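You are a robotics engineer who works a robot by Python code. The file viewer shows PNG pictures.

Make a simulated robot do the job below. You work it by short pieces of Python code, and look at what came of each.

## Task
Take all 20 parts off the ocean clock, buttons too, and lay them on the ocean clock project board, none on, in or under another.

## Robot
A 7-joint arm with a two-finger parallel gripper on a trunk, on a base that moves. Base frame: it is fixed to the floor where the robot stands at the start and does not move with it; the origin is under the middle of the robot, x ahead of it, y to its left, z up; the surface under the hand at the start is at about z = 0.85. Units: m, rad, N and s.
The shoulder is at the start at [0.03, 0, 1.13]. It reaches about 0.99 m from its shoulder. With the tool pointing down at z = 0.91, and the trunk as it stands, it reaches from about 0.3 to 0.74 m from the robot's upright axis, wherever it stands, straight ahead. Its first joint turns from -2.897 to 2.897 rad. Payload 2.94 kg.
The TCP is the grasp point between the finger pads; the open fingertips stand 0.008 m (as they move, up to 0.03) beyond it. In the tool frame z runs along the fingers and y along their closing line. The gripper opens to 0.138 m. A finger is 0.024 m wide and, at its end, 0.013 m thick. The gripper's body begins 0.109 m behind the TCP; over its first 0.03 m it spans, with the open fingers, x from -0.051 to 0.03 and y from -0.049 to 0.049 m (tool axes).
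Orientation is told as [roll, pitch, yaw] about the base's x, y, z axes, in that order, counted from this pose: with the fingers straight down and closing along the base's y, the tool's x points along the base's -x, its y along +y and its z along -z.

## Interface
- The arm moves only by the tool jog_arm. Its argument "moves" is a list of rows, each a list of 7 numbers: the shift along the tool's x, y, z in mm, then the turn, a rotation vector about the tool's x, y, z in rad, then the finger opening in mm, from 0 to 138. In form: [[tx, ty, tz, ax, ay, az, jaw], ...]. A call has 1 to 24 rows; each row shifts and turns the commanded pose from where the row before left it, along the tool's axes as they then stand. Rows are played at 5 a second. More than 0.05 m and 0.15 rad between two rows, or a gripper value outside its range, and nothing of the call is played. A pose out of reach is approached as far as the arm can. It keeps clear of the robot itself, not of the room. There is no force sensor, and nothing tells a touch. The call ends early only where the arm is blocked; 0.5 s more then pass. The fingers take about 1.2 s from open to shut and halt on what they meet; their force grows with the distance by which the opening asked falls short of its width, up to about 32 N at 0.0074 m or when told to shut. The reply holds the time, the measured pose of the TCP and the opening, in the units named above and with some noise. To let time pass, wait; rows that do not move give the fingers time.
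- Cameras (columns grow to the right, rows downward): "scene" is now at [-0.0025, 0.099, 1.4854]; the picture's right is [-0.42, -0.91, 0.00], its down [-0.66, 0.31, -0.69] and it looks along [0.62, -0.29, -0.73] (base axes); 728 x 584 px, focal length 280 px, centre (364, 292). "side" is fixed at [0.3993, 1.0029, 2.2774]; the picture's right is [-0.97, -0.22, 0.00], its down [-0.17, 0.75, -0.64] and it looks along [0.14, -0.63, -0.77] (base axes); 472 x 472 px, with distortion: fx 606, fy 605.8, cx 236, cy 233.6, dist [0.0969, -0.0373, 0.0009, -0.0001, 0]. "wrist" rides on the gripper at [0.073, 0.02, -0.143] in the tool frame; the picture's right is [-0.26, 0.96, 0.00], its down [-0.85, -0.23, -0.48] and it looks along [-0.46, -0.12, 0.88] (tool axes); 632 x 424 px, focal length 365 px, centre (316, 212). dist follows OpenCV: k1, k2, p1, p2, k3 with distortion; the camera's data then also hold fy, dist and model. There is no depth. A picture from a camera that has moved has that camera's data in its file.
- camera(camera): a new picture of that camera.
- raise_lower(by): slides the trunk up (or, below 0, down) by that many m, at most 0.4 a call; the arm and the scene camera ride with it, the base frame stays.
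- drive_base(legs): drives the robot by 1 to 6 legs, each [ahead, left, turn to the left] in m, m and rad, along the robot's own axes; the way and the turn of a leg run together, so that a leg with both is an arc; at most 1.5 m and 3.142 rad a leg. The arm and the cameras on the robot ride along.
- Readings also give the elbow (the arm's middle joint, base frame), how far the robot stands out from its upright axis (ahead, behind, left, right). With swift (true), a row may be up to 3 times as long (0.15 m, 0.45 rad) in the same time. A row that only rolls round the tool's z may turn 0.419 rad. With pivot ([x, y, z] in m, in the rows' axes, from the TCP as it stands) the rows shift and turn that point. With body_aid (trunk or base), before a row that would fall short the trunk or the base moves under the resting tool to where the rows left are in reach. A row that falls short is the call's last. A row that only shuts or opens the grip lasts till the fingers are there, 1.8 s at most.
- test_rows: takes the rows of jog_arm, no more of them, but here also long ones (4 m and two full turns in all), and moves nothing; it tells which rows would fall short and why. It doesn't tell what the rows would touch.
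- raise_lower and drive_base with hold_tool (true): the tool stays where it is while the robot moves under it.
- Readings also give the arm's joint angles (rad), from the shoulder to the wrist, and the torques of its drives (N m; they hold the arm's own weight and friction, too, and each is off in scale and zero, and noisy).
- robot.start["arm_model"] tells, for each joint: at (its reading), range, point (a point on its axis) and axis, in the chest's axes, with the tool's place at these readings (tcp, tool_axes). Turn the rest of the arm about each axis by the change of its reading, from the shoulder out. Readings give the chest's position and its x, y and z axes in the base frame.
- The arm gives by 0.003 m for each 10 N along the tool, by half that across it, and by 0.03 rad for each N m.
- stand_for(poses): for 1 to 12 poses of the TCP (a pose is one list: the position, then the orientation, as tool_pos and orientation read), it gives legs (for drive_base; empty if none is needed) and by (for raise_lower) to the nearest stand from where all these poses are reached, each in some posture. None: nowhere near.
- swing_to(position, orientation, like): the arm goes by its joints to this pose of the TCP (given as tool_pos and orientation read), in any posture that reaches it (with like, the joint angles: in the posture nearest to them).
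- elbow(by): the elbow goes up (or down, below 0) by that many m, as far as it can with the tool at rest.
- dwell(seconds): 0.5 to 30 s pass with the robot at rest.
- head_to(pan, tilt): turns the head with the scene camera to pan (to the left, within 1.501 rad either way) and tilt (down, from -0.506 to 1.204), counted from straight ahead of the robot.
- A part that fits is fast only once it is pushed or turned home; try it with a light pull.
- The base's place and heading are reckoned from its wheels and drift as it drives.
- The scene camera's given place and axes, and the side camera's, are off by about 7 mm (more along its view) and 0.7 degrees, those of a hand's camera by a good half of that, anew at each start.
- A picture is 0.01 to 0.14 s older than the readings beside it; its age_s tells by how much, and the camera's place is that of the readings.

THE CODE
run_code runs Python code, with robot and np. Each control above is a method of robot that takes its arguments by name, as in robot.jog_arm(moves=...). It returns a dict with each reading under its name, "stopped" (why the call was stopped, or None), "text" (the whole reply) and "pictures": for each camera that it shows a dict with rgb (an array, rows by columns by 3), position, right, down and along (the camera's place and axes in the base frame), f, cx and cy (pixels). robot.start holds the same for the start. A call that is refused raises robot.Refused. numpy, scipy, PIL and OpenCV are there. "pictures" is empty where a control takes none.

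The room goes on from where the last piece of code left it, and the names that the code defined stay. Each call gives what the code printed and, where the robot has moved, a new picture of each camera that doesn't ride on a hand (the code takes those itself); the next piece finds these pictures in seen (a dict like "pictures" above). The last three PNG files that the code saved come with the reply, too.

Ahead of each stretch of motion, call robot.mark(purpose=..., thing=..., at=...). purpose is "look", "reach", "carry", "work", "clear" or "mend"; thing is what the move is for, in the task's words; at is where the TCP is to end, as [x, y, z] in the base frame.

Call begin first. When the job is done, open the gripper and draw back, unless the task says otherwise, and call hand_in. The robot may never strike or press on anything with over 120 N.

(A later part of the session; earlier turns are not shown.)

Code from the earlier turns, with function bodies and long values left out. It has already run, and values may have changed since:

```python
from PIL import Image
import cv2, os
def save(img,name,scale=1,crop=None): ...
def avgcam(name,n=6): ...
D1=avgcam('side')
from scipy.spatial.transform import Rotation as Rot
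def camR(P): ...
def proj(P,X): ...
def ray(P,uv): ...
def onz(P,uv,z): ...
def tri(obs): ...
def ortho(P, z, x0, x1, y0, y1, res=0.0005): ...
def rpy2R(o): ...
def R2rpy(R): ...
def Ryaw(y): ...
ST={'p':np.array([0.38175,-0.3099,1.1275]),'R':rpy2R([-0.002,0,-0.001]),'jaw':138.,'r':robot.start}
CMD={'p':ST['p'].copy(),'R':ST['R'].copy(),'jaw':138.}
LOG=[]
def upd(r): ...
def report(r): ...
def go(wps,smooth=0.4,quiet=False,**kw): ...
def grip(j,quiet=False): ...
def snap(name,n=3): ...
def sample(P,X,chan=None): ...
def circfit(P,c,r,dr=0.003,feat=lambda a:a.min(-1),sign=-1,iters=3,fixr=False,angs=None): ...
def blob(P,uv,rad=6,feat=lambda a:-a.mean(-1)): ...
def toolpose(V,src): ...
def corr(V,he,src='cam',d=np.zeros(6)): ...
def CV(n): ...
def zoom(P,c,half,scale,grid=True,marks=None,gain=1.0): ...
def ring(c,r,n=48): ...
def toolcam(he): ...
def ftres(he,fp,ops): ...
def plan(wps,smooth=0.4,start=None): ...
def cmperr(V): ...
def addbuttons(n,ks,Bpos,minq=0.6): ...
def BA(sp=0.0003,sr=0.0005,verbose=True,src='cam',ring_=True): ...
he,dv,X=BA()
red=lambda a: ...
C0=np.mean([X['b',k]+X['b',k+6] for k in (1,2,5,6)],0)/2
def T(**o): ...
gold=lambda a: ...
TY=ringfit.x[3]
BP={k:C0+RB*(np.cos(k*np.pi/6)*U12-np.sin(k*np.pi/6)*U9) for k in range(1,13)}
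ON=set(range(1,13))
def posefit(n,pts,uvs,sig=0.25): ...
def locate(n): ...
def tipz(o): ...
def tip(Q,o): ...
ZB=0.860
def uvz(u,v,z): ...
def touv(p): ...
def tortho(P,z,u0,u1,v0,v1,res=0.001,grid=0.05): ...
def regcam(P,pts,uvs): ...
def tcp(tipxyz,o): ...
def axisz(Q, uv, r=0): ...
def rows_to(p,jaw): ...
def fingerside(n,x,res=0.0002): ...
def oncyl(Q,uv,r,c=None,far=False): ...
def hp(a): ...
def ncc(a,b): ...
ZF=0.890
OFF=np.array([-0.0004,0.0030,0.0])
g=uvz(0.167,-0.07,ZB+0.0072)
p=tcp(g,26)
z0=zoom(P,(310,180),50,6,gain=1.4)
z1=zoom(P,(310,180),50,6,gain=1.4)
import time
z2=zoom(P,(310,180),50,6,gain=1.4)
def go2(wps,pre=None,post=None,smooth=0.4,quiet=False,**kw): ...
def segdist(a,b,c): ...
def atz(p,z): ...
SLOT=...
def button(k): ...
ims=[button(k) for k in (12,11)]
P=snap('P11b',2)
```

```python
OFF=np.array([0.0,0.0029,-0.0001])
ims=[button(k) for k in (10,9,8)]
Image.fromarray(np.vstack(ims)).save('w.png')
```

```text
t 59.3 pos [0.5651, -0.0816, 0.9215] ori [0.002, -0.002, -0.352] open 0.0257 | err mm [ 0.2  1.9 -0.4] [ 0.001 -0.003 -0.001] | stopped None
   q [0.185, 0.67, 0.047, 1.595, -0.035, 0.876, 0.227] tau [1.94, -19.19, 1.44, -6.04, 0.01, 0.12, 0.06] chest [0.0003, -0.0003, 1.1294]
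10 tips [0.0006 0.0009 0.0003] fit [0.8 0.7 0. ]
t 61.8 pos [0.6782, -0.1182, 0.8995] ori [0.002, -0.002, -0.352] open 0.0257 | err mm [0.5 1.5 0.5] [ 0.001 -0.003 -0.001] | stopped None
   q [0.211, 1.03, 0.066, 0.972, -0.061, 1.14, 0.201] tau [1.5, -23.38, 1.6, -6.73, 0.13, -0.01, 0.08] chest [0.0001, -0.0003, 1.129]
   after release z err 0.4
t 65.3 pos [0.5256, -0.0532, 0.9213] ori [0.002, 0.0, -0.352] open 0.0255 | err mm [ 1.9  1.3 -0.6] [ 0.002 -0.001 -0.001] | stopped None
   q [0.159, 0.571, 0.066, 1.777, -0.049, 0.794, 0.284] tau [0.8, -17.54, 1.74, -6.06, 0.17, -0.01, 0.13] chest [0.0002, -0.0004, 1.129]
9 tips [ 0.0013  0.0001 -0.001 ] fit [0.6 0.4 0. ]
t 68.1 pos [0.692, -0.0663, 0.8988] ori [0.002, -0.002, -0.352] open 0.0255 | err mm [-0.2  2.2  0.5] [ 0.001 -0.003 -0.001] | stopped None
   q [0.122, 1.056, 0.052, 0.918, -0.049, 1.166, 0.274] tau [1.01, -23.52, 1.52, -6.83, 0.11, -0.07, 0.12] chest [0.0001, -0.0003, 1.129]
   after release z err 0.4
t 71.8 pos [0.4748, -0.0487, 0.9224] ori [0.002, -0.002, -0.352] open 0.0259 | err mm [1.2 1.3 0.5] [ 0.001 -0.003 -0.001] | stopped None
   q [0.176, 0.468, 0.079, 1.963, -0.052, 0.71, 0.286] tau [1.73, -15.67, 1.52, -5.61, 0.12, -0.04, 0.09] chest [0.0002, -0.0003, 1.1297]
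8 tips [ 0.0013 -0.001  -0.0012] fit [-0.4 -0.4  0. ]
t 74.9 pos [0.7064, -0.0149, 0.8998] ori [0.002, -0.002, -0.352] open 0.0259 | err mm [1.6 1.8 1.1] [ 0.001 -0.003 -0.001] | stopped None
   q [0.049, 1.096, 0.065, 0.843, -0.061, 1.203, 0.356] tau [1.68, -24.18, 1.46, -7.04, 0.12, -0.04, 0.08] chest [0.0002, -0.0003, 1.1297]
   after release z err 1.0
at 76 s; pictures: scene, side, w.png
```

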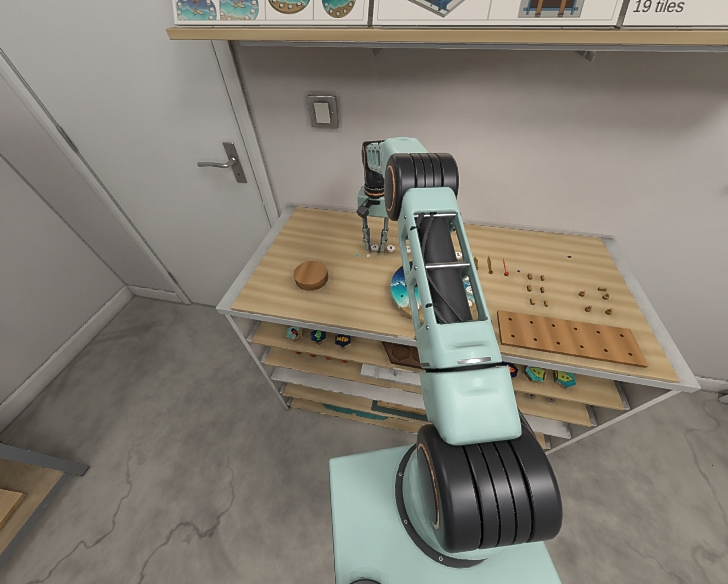

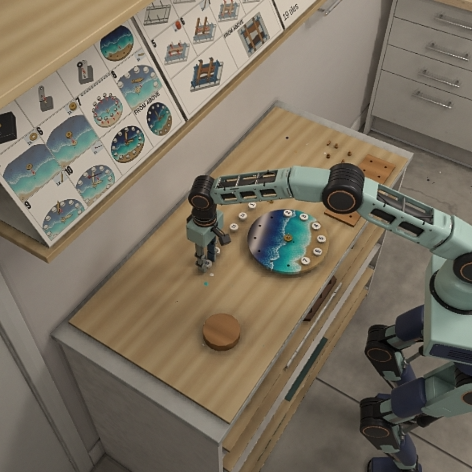

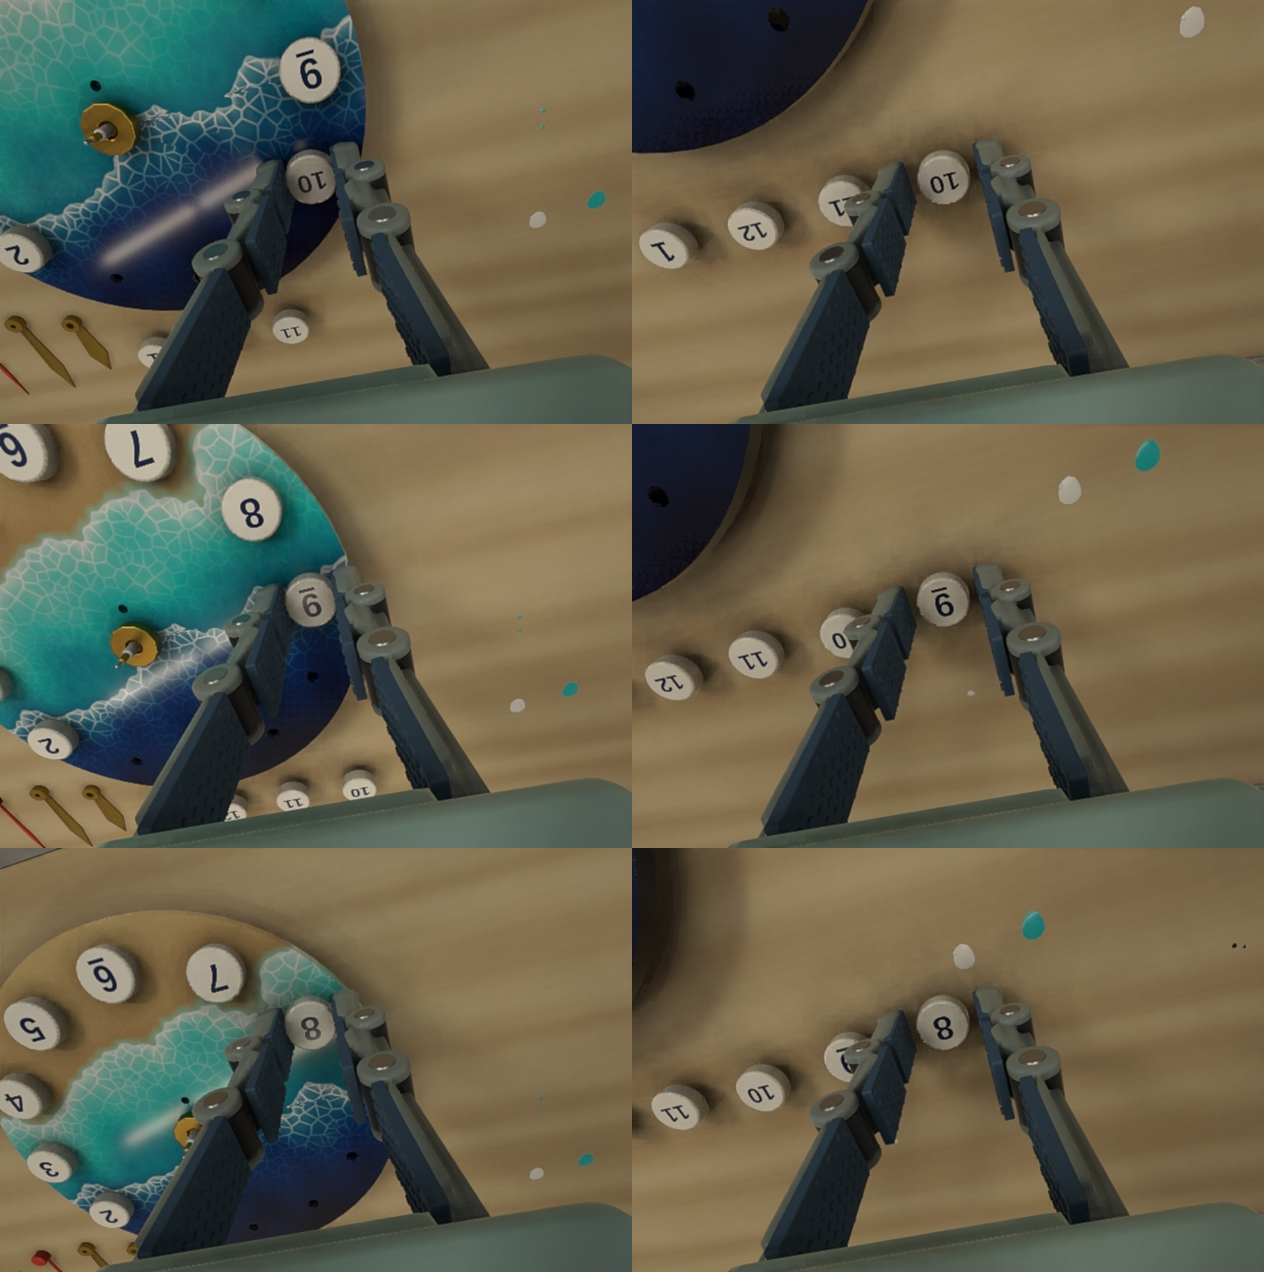

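```python
OFF=np.array([0.0003,0.0029,-0.0001])
ims=[button(k) for k in (7,6)]
Image.fromarray(np.vstack(ims)).save('w.png')
```

```text
t 78.9 pos [0.4293, -0.0713, 0.9227] ori [0.002, -0.002, -0.352] open 0.0253 | err mm [ 1.6 -0.1  0.8] [ 0.001 -0.003 -0.001] | stopped None
   q [0.216, 0.379, 0.047, 2.112, -0.028, 0.651, 0.202] tau [1.3, -14.01, 1.43, -4.99, 0.11, 0.03, 0.09] chest [0.0002, -0.0003, 1.1297]
7 tips [ 0.0003 -0.0011  0.0012] fit [-0.4 -1.3  0. ]
t 82.3 pos [0.6923, -0.2071, 0.9002] ori [0.002, -0.003, -0.353] open 0.0253 | err mm [0.1 3.1 0.1] [ 0.001 -0.004 -0.002] | stopped None
   q [0.318, 1.196, 0.042, 0.641, -0.038, 1.304, 0.059] tau [1.68, -22.67, 1.41, -6.97, 0.11, 0.07, 0.09] chest [0.0, -0.0002, 1.1296]
   after release z err -2.3
t 86.8 pos [0.3989, -0.1107, 0.9208] ori [0.002, -0.001, -0.353] open 0.0258 | err mm [ 0.1  1.6 -1.1] [ 0.002 -0.002 -0.002] | stopped None
   q [0.325, 0.344, 0.037, 2.175, -0.019, 0.621, 0.077] tau [0.91, -13.36, 1.39, -5.27, 0.09, -0.05, 0.14] chest [0.0002, -0.0003, 1.1296]
6 tips [ 0.0008 -0.0003 -0.0006] fit [ 0.6 -0.3  0. ]
t 90.5 pos [0.675, -0.2592, 0.8988] ori [0.003, 0.002, -0.35] open 0.0258 | err mm [1.1 0.8 0.6] [0.004 0.001 0.001] | stopped None
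   q [0.394, 1.204, 0.038, 0.627, -0.035, 1.312, -0.021] tau [2.13, -24.28, 1.47, -6.67, 0.01, -0.16, 0.06] chest [0.0001, -0.0002, 1.1298]
   after release z err -1.9
at 91 s; pictures: scene, side, w.png
```

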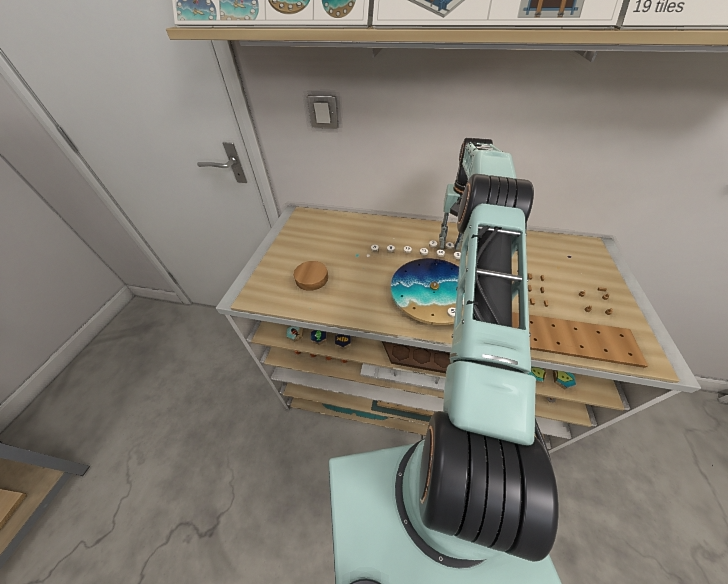

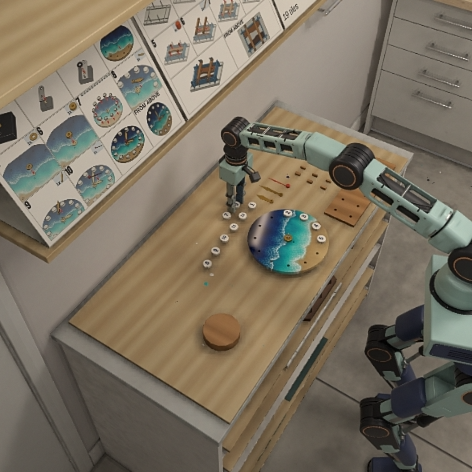

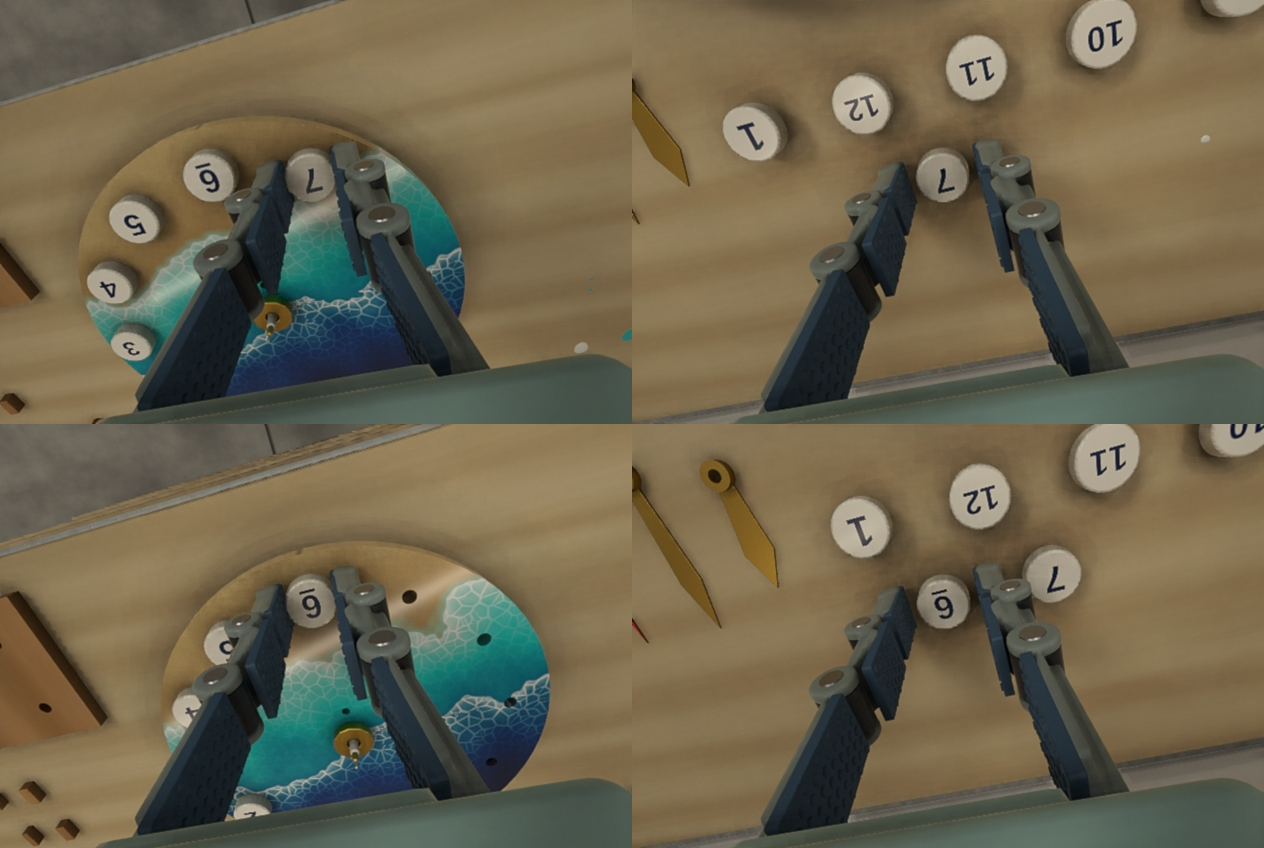

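```python
OFF=np.array([0.0,0.0029,-0.0001])
ims=[button(k) for k in (5,4,3,2)]
Image.fromarray(np.vstack(ims[:2])).save('w.png'); Image.fromarray(np.vstack(ims[2:])).save('w2.png')
```

```text
t 94.9 pos [0.3966, -0.1619, 0.9222] ori [0.003, 0.004, -0.352] open 0.0257 | err mm [2.  0.5 0.3] [ 0.004  0.003 -0.001] | stopped None
   q [0.442, 0.372, 0.028, 2.126, -0.012, 0.646, -0.054] tau [1.59, -13.91, 1.3, -5.14, 0.14, 0.02, 0.09] chest [0.0002, -0.0003, 1.1297]
5 tips [-0.0003 -0.0017  0.0007] fit [-0.  -1.9  0. ]
t 97.8 pos [0.4262, -0.3593, 0.8993] ori [0.002, 0.002, -0.352] open 0.0257 | err mm [ 1.  -1.  -0.3] [ 0.003  0.001 -0.001] | stopped None
   q [0.738, 0.693, 0.005, 1.632, -0.002, 0.82, -0.38] tau [1.35, -17.62, 1.25, -6.02, 0.12, -0.06, 0.08] chest [0.0001, -0.0002, 1.1292]
   after release z err -3.4
t 101.4 pos [0.4159, -0.2071, 0.9224] ori [0.003, 0.004, -0.352] open 0.0258 | err mm [0.2 1.  0.5] [ 0.004  0.003 -0.001] | stopped None
   q [0.515, 0.449, 0.024, 1.991, -0.012, 0.705, -0.131] tau [1.32, -15.29, 1.14, -5.41, 0.06, 0.0, 0.12] chest [0.0002, -0.0003, 1.1292]
4 tips [-0.0003 -0.0006  0.0009] fit [ 0.  -1.1  0. ]
t 103.9 pos [0.4434, -0.308, 0.9002] ori [0.002, 0.004, -0.352] open 0.0258 | err mm [0.3 1.5 0.4] [ 0.003  0.003 -0.001] | stopped None
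   q [0.641, 0.653, -0.002, 1.705, 0.003, 0.787, -0.293] tau [0.78, -18.91, 1.31, -5.62, 0.06, 0.05, 0.14] chest [0.0002, -0.0003, 1.1292]
   after release z err 0.5
t 107.0 pos [0.4584, -0.2363, 0.9207] ori [0.003, 0.004, -0.352] open 0.0258 | err mm [ 1.5  0.7 -1.2] [ 0.004  0.003 -0.001] | stopped None
   q [0.51, 0.557, 0.007, 1.801, 0.0, 0.789, -0.152] tau [2.77, -17.1, 0.18, -6.76, -0.22, -0.22, 0.04] chest [0.0002, -0.0001, 1.1292]
3 tips [ 0.0014 -0.0006  0.0007] fit [ 0.6 -0.6  0. ]
t 109.7 pos [0.4795, -0.3784, 0.8987] ori [0.002, 0.004, -0.352] open 0.0258 | err mm [ 1.7 -0.8 -0.1] [ 0.003  0.003 -0.001] | stopped None
   q [0.688, 0.817, -0.017, 1.391, 0.017, 0.939, -0.358] tau [1.0, -20.07, 1.11, -6.53, 0.13, 0.01, 0.13] chest [0.0001, -0.0003, 1.1292]
   after release z err -0.3
t 113.0 pos [0.5071, -0.2404, 0.9219] ori [0.004, 0.005, -0.35] open 0.0257 | err mm [0.1 1.1 0. ] [0.005 0.003 0.001] | stopped None
   q [0.483, 0.66, 0.021, 1.616, -0.014, 0.871, -0.106] tau [2.39, -19.1, 0.48, -6.73, -0.21, -0.11, 0.06] chest [0.0006, 0.0006, 1.1304]
2 tips [ 0.0004  0.0007 -0.0001] fit [0.2 0.7 0. ]
t 115.4 pos [0.4962, -0.3293, 0.8999] ori [0.002, 0.005, -0.352] open 0.0257 | err mm [ 0.5 -0.5  0.9] [ 0.004  0.004 -0.001] | stopped None
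   q [0.616, 0.78, 0.005, 1.464, -0.003, 0.902, -0.258] tau [1.24, -20.38, 1.18, -6.44, 0.08, -0.01, 0.11] chest [0.0005, 0.0005, 1.1304]
   after release z err 0.9
at 116 s; pictures: scene, side, w.png, w2.png
```

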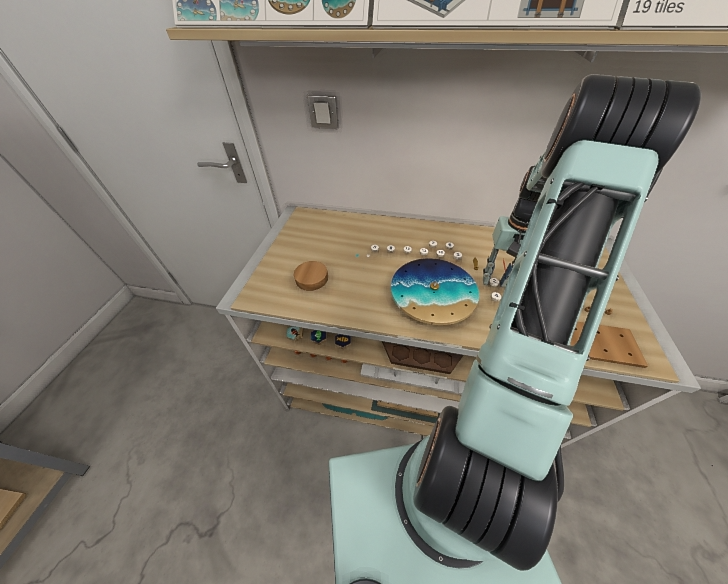

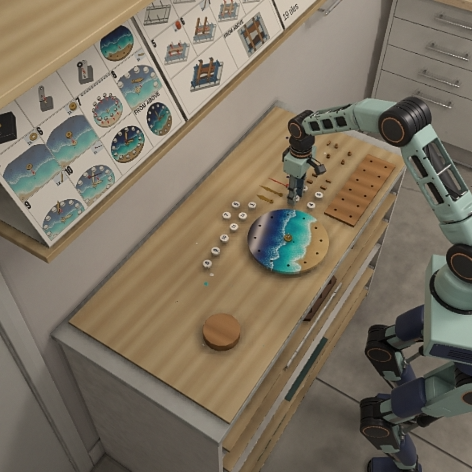

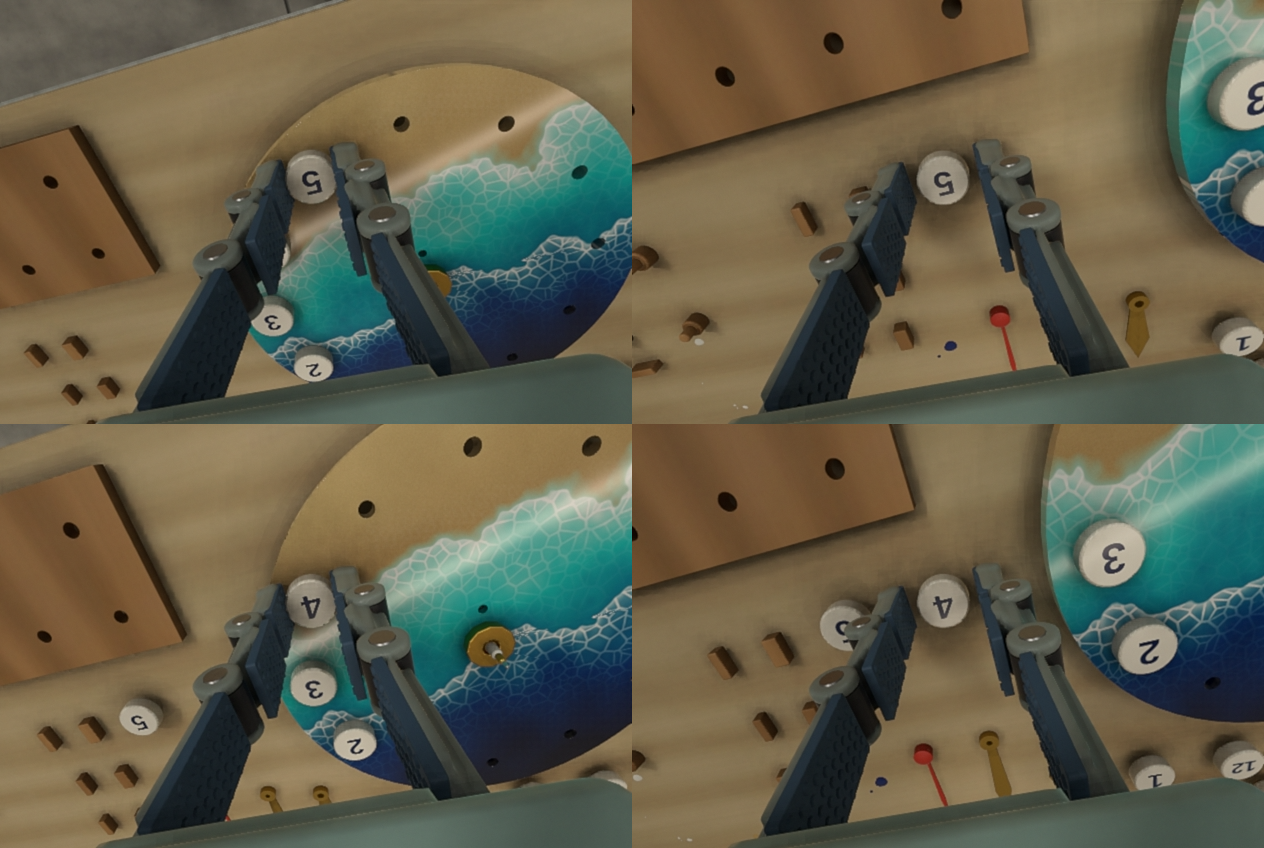

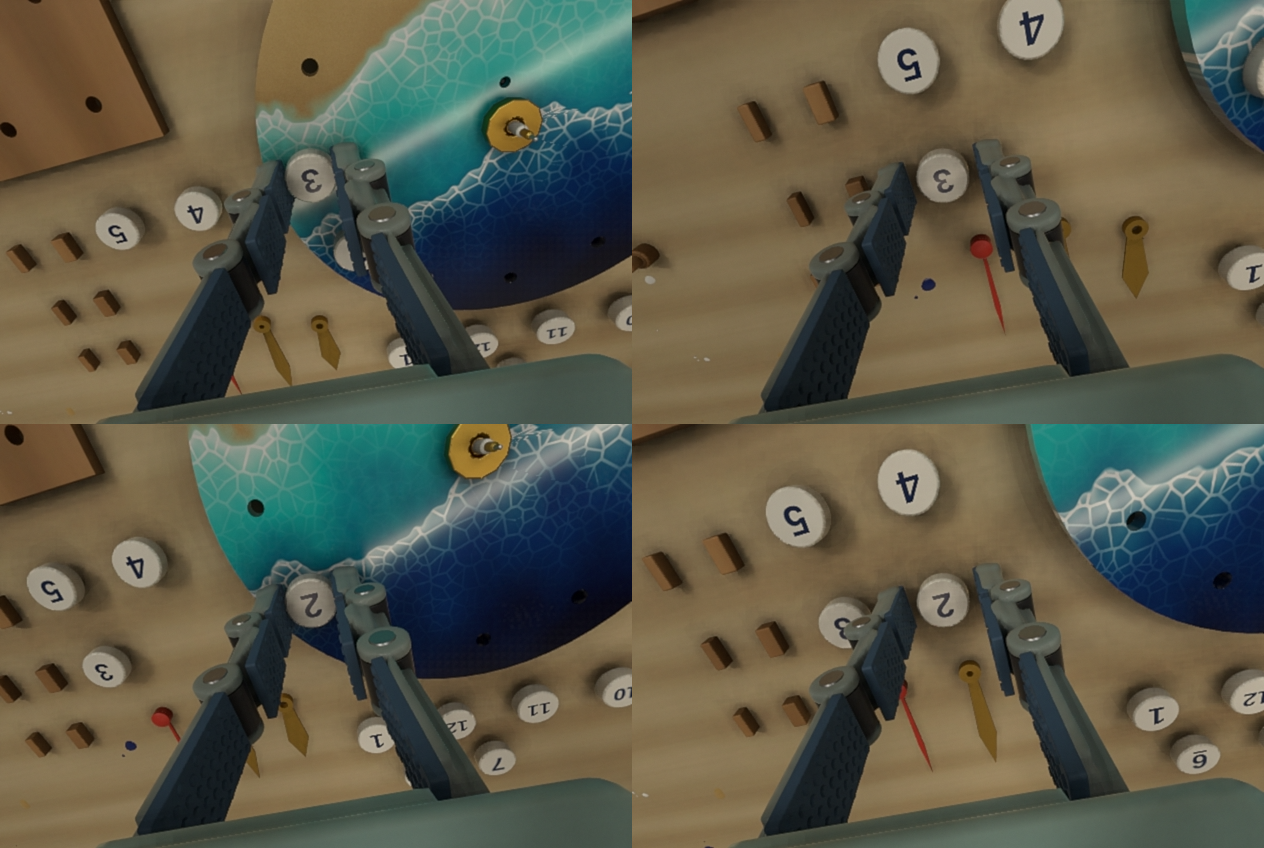

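```python
ims=[]
for n in ('B6','B4','B9','B10','B3','B7'):
    Q=CV(n); c=proj(Q,[C0[0],C0[1],0.897])[0]; ims.append(zoom(Q,c,32,8,gain=1.5))
Image.fromarray(np.vstack([np.hstack(ims[:3]),np.hstack(ims[3:])])).save('z1.png')
Image.fromarray(np.hstack([tortho(CV(n),0.898,-0.02,0.02,-0.02,0.02,0.0001,0) for n in ('B3','B10','n','B4')])).save('z2.png')
Image.fromarray(zoom(D1,(68,140),14,30)).save('z3.png')
print(ST['r']['text'])
```

```text
crop origin 320 285 scale 8
crop origin 456 189 scale 8
crop origin 101 189 scale 8
crop origin 76 96 scale 8
crop origin 479 93 scale 8
crop origin 241 282 scale 8
crop origin 54 126 scale 30
clock: 116.0
tool_pos: [0.4962, -0.3293, 0.8999]
orientation: [0.002, 0.004, -0.352]
opening: 0.0352
joint angles: [0.616, 0.78, 0.005, 1.464, -0.003, 0.902, -0.258]
joint torques: [1.22, -20.52, 1.34, -6.31, 0.09, 0.02, 0.11]
elbow: [0.2567, -0.1591, 1.363]
joints allow a turn about the tool's z of: [3.84, -3.316]
trunk travel left (down, up): [-0.35, 0.104]
robot x, y, heading: [-0.0046, 0.0004, 0.001]
stands out: [0.551, 0.283, 0.283, 0.384]
chest position: [0.0005, 0.0005, 1.1304]
chest axes: [[1.0, 0.0, 0.0], [0.0, 1.0, 0.0], [0.0, 0.0, 1.0]]
head pan, tilt: [-0.148, 0.85]
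at 116 s; pictures: z1.png, z2.png, z3.png
```

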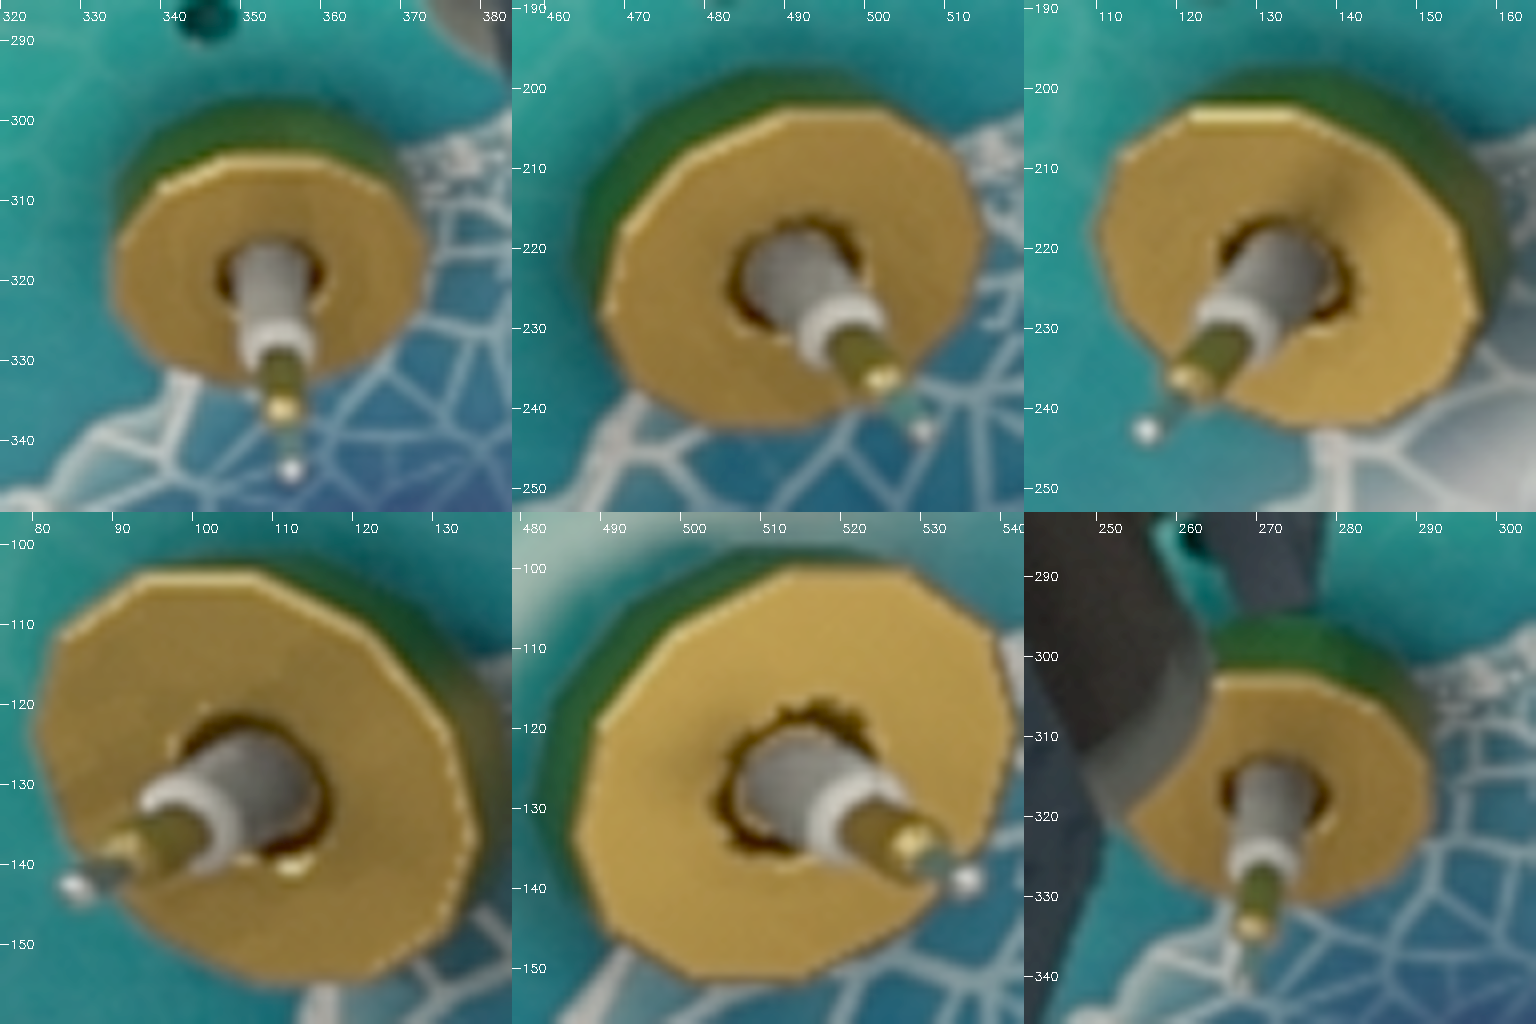

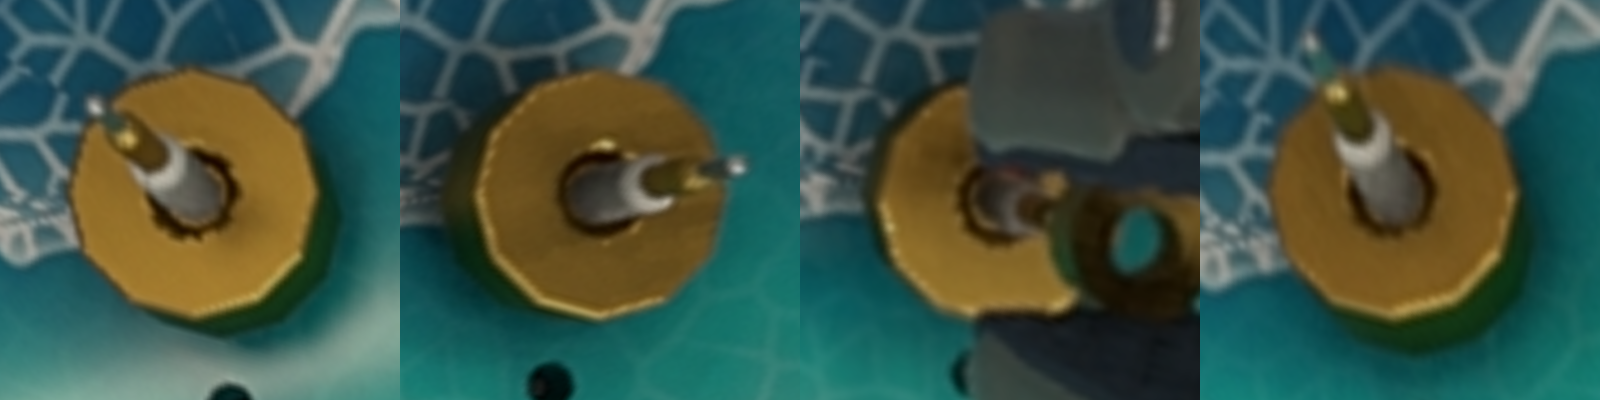

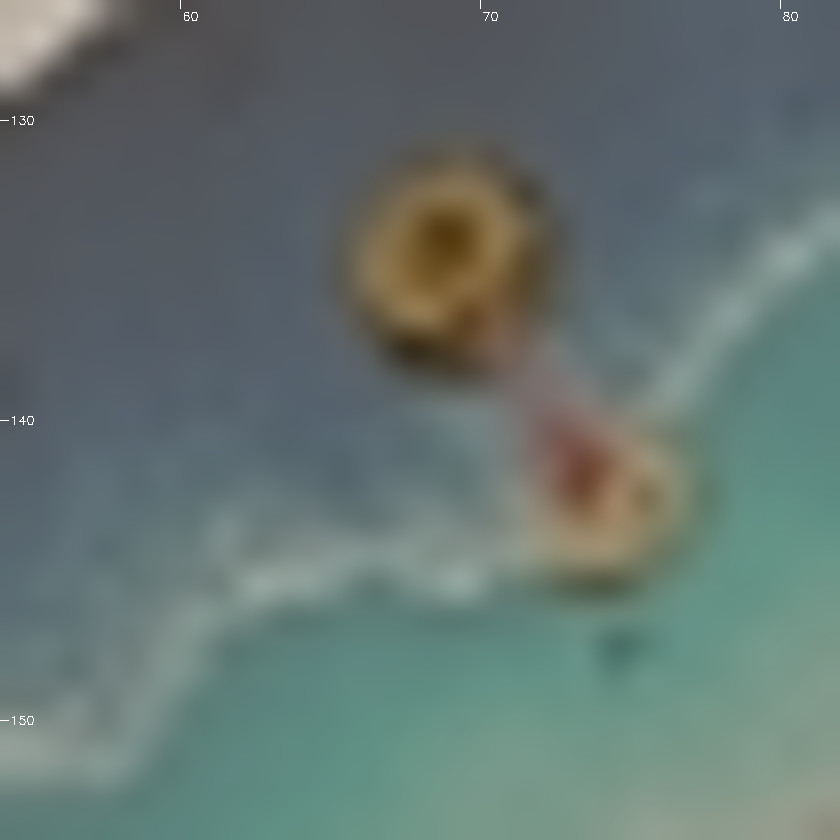

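```python
RES=0.0004; HB=0.125
def face_ortho(Q,z=None): return hp(tortho(Q,ZF if z is None else z,-HB,HB,-HB,HB,RES,0))
REFS=[face_ortho(CV(n)) for n in ('h','i','j','l','m','c','d','p','r')]
def texloc(n,z=None,iters=2):
    z=ZF if z is None else z
    for it in range(iters):
        Q=CV(n); A=face_ortho(Q,z); pts=[];uvs=[]; h=22; sr=12 if it==0 else 4
        for iy in range(60,A.shape[0]-60,36):
            for ix in range(60,A.shape[1]-60,36):
                u=HB-iy*RES; v=HB-ix*RES; rr=np.hypot(u,v)
                if rr<0.032 or rr>0.078: continue
                S_=A[iy-h-sr:iy+h+sr+1,ix-h-sr:ix+h+sr+1]; got=[]
                for Rf in REFS:
                    T_=Rf[iy-h:iy+h+1,ix-h:ix+h+1]
                    if T_.std()<0.012: continue
                    m=cv2.matchTemplate(S_,T_,cv2.TM_CCOEFF_NORMED); y,x=np.unravel_index(m.argmax(),m.shape)
                    if m[y,x]<0.8 or min(x,y)<1 or max(x,y)>=2*sr: continue
                    dx=0.5*(m[y,x-1]-m[y,x+1])/(m[y,x-1]-2*m[y,x]+m[y,x+1]); dy=0.5*(m[y-1,x]-m[y+1,x])/(m[y-1,x]-2*m[y,x]+m[y+1,x])
                    got.append((y+dy-sr,x+dx-sr))
                if len(got)<2: continue
                dy,dx=np.median(got,0)
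                pts.append(uvz(u,v,z)); uvs.append(proj(Q,uvz(u-dy*RES,v-dx*RES,z))[0])
        if len(pts)<4: print(n,'too few',len(pts)); return Q
        import io,contextlib
        if it<iters-1:
            with contextlib.redirect_stdout(io.StringIO()): posefit(n,pts,uvs,0.3)
        else: return posefit(n,pts,uvs,0.3)
for n in ('n','B3','B2','B9'): print(dv.get(n)); texloc(n)
goal=np.array([C0[0],C0[1],0.8925]); p=tcp(goal,24.5); y0=TY-np.radians(165)
wps=[dict(p=CMD['p']+[0,0,0.018],v=0.1),dict(p=atz(CMD['p'],0.95),yaw=TY-0.15,v=0.18),dict(p=atz(0.5*(p+CMD['p']),0.965),yaw=TY-1.4),dict(p=atz(p,0.962),yaw=TY-2.6),dict(p=p+[0,0,0.016],yaw=y0,v=0.08)]
rows,out=plan(wps); print(len(rows)); print(robot.test_rows(moves=rows[:24])['text'])
print(robot.test_rows(moves=[[*(CMD['R'].T@(p-CMD['p'])*1000),0,0,np.radians(165),35]]+[[0,0,0,0,0,-np.radians(110),35]]*3)['text'])
```

```text
[ 0.0001  0.     -0.0007 -0.      0.0001  0.0004]
n N 46 med px 0.06 d [ 0.1  0.1 -0.7 -0.2  0.1  0.1] P [ 0.4905 -0.1426  0.9561] rpy [ 0.0015  0.0026 -1.9224] -cmd [ -5.2 186.2  57.1] -read [-1.2  0.3 -1.1]
None
B3 N 29 med px 0.03 d [-0.5  0.2 -1.3  0.   0.2 -4.5] P [ 0.4578 -0.2347  0.9211] rpy [ 0.0047  0.0039 -0.3558] -cmd [-37.8  94.1  22.1] -read [-0.6  1.6  0.4]
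None
B2 N 21 med px 0.05 d [ 0.  -0.9 -0.7 -0.1 -0.1 -1.4] P [ 0.5076 -0.239   0.9209] rpy [ 0.0045  0.0076 -0.3519] -cmd [11.9 89.8 21.9] -read [ 0.5  1.4 -1. ]
None
B9 N 40 med px 0.04 d [-0.5 -0.4  0.  -0.4 -0.2 -3.9] P [ 0.5245 -0.052   0.9208] rpy [ 0.0015 -0.0003 -0.3576] -cmd [ 28.8 276.8  21.8] -read [-1.1  1.2 -0.5]
23
every row is in reach
every row is in reach
at 116 s; pictures: scene, side
```

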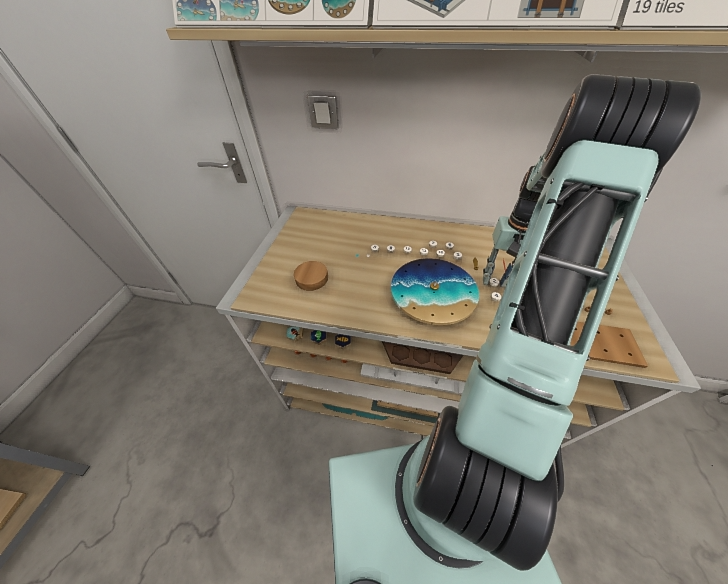

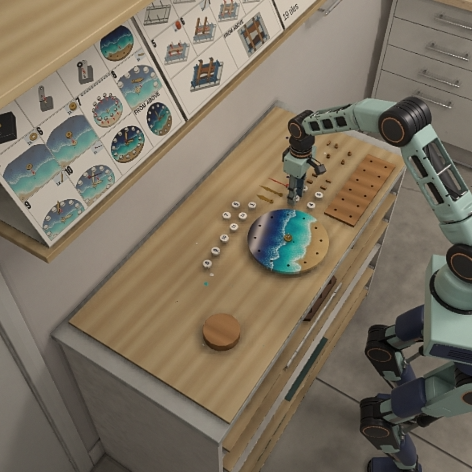

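```python
robot.mark(purpose='reach',thing='nut',at=(p+OFF).round(4).tolist())
go2(wps)
P=snap('N0'); cmperr(P); Q=texloc('N0'); print('tip-goal',(tip(Q,24.5)-goal)*1000)
save(P['rgb'],'w.png',2); print(ST['r']['text'])
```

```text
t 121.0 pos [0.4908, -0.1464, 0.9377] ori [-0.004, -0.003, 3.048] open 0.0352 | err mm [ 0.5 -0.6 -0.1] [ 0.004  0.003 -0.004] | stopped None
   q [-0.178, 0.604, -0.635, 1.817, 0.461, 0.876, 2.559] tau [1.48, -15.7, -2.28, -5.96, 0.17, -0.01, 0.06] chest [0.0005, 0.0005, 1.1304]
cam-pose [ 0.4896 -0.1441  0.9383] [-0.0048 -0.0016  3.0491] minus cmd [-0.7  1.7  0.5] [ 0.0049  0.0011 -0.0031] minus read [-1.2  2.3  0.6]
N0 N 27 med px 0.04 d [ 1.  -0.2 -1.1 -0.2  0.  -0.9] P [ 0.4906 -0.1443  0.9372] rpy [-0.0046 -0.0016  3.0481] -cmd [ 0.3  1.5 -0.6] -read [-0.2  2.1 -0.5]
tip-goal [ 0.2863 -1.3046 15.4933]
clock: 121.0
tool_pos: [0.4908, -0.1464, 0.9377]
orientation: [-0.004, -0.003, 3.048]
opening: 0.0352
joint angles: [-0.178, 0.604, -0.635, 1.817, 0.461, 0.876, 2.559]
joint torques: [1.48, -15.7, -2.28, -5.96, 0.17, -0.01, 0.06]
elbow: [0.2561, 0.0179, 1.4119]
joints allow a turn about the tool's z of: [0.873, -6.283]
trunk travel left (down, up): [-0.35, 0.104]
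robot x, y, heading: [-0.0046, 0.0004, 0.001]
stands out: [0.586, 0.283, 0.283, 0.283]
chest position: [0.0005, 0.0005, 1.1304]
chest axes: [[1.0, 0.0, 0.0], [0.0, 1.0, 0.0001], [0.0, -0.0001, 1.0]]
head pan, tilt: [-0.148, 0.85]
at 121 s; pictures: scene, side, w.png
```

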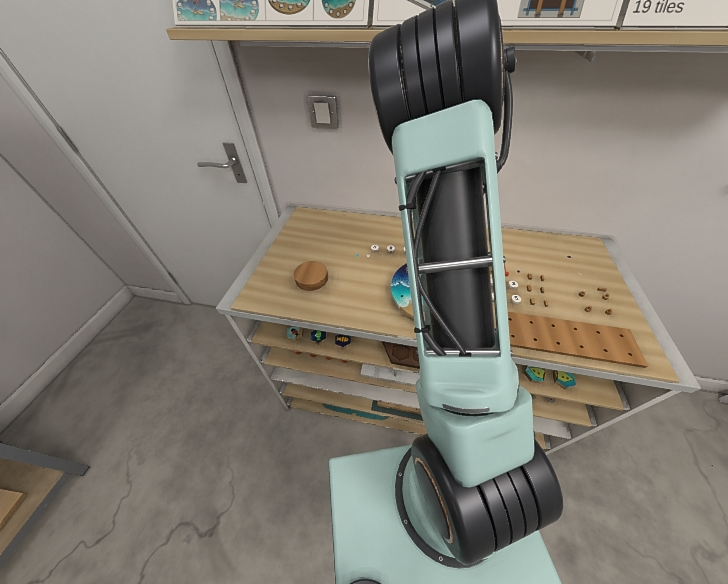

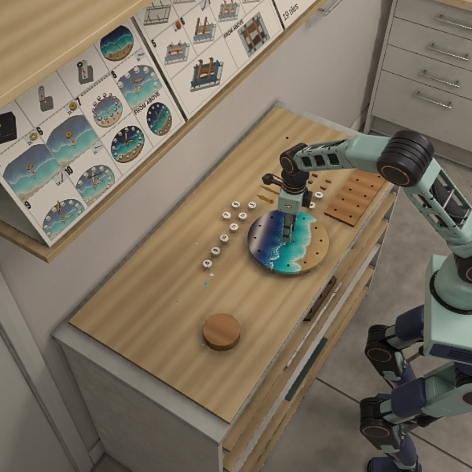

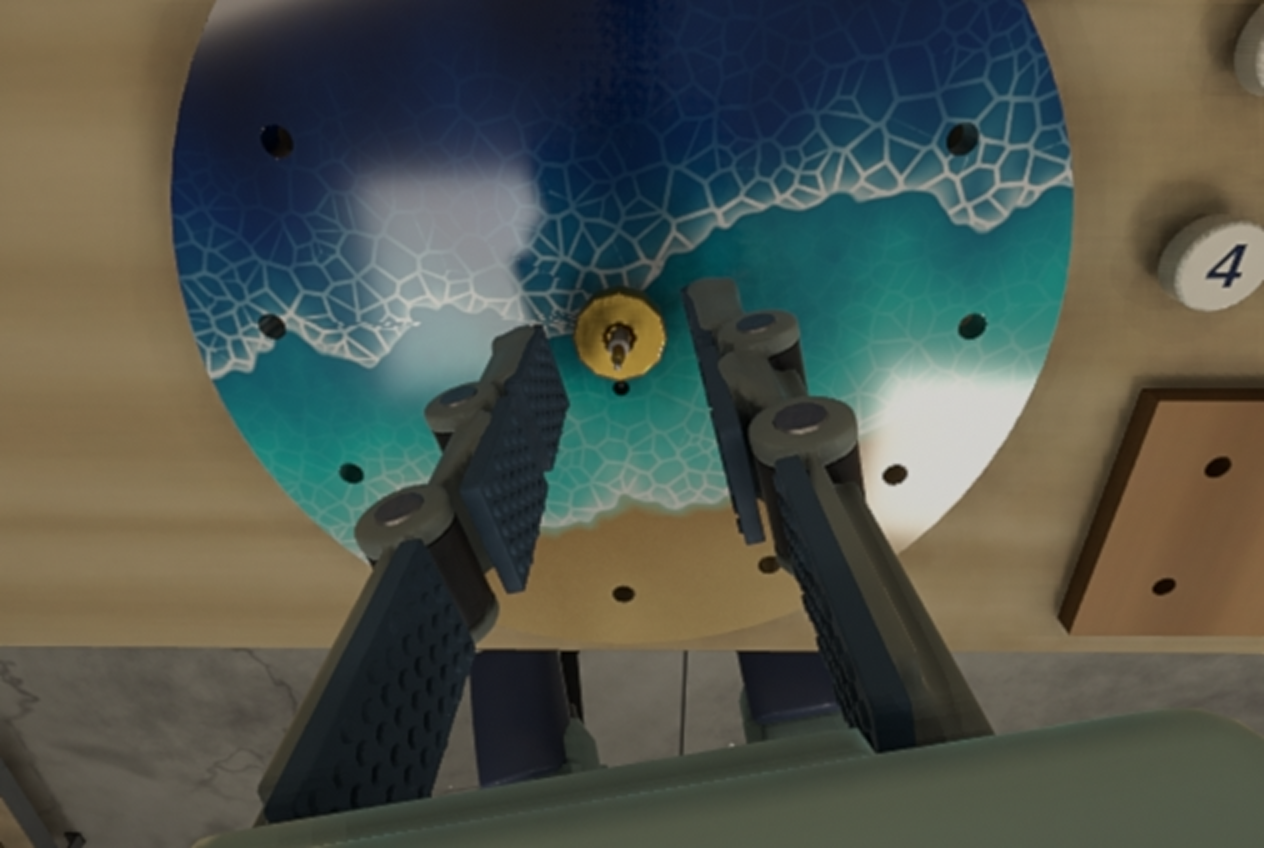

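```python
p=CMD['p']+(goal-tip(Q,24.5))+[0,0,-0.0002]
go2([dict(p=p,v=0.04)],post=0)
P=snap('N1'); Q=texloc('N1'); print('tip-goal',(tip(Q,24.5)-goal)*1000)
z0=zoom(P,(310,175),45,7,gain=1.4)
def roll(ang,jaw,step=0.3,dz=0.0,quiet=False,pre=None,post=None):
    # ang>0: counter-clockwise seen from above; dz: rise spread over the turn (needs step<=0.15)
    n=int(np.ceil(abs(ang)/step))+1; w=np.ones(n); w[0]=w[-1]=0.5; w/=w.sum()
    rows=[[0,0,float(-dz*1000*a),0,0,float(-ang*a),jaw] for a in w]
    if pre is not None: rows=[[0,0,0,0,0,0,pre]]+rows
    if post is not None: rows=rows+[[0,0,0,0,0,0,post]]
    assert len(rows)<=24
    r=robot.jog_arm(moves=rows); upd(r)
    CMD['p']=CMD['p']-CMD['R'][:,2]*dz; CMD['R']=CMD['R']@Rot.from_rotvec([0,0,-ang]).as_matrix(); CMD['jaw']=jaw if post is None else post
    LOG.append((dict(CMD),{k:v for k,v in r.items() if k!='pictures'}))
    if not quiet: report(r)
    if r['stopped']: print(r['text']); raise RuntimeError('stopped')
    return r
if 0.022<ST['r']['opening']<0.027:
    robot.mark(purpose='work',thing='nut',at=(p+OFF).round(4).tolist())
    roll(np.radians(90),0,step=0.25)
    P=snap('N2'); Q=texloc('N2'); print('tip-goal',(tip(Q,24.5)-goal)*1000)
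Image.fromarray(np.hstack([z0,zoom(P,(310,175),45,7,gain=1.4)])).save('z1.png'); save(P['rgb'],'w.png',2)
```

```text
t 122.8 pos [0.4928, -0.1437, 0.9221] ori [-0.003, -0.001, 3.052] open 0.0243 | err mm [ 2.8  0.8 -0. ] [ 0.003  0.001 -0.   ] | stopped None
   q [-0.171, 0.63, -0.62, 1.826, 0.48, 0.843, 2.546] tau [0.63, -16.27, -2.02, -5.61, 0.26, 0.05, 0.13] chest [0.0005, 0.0004, 1.1304]
N1 N 28 med px 0.05 d [ 0.4 -0.4 -0.6 -0.2  0.2 -0.5] P [ 0.4912 -0.143   0.9216] rpy [-0.0042 -0.0007  3.051 ] -cmd [ 1.2  1.5 -0.5] -read [-1.6  0.7 -0.5]
tip-goal [ 0.8563  0.0303 -0.0769]
crop origin 265 130 scale 7
t 124.8 pos [0.4902, -0.1439, 0.9229] ori [0.005, 0.002, -1.653] open 0.0231 | err mm [0.2 0.6 0.8] [ 0.002 -0.005  0.007] | stopped None
   q [0.115, 0.546, -0.237, 1.838, 0.18, 0.775, 1.206] tau [1.7, -16.39, -0.18, -4.72, -0.22, 0.73, 0.05] chest [-0.0002, 0.001, 1.1294]
N2 N 30 med px 0.04 d [ 0.6  0.3 -1.6 -0.2 -0.2 -2.8] P [ 0.4902 -0.1425  0.9218] rpy [ 0.0046  0.0014 -1.6553] -cmd [ 0.1  2.  -0.4] -read [-0.   1.4 -1.1]
tip-goal [-0.022   0.4103  0.0276]
crop origin 265 130 scale 7
at 125 s; pictures: scene, side, z1.png, w.png
```

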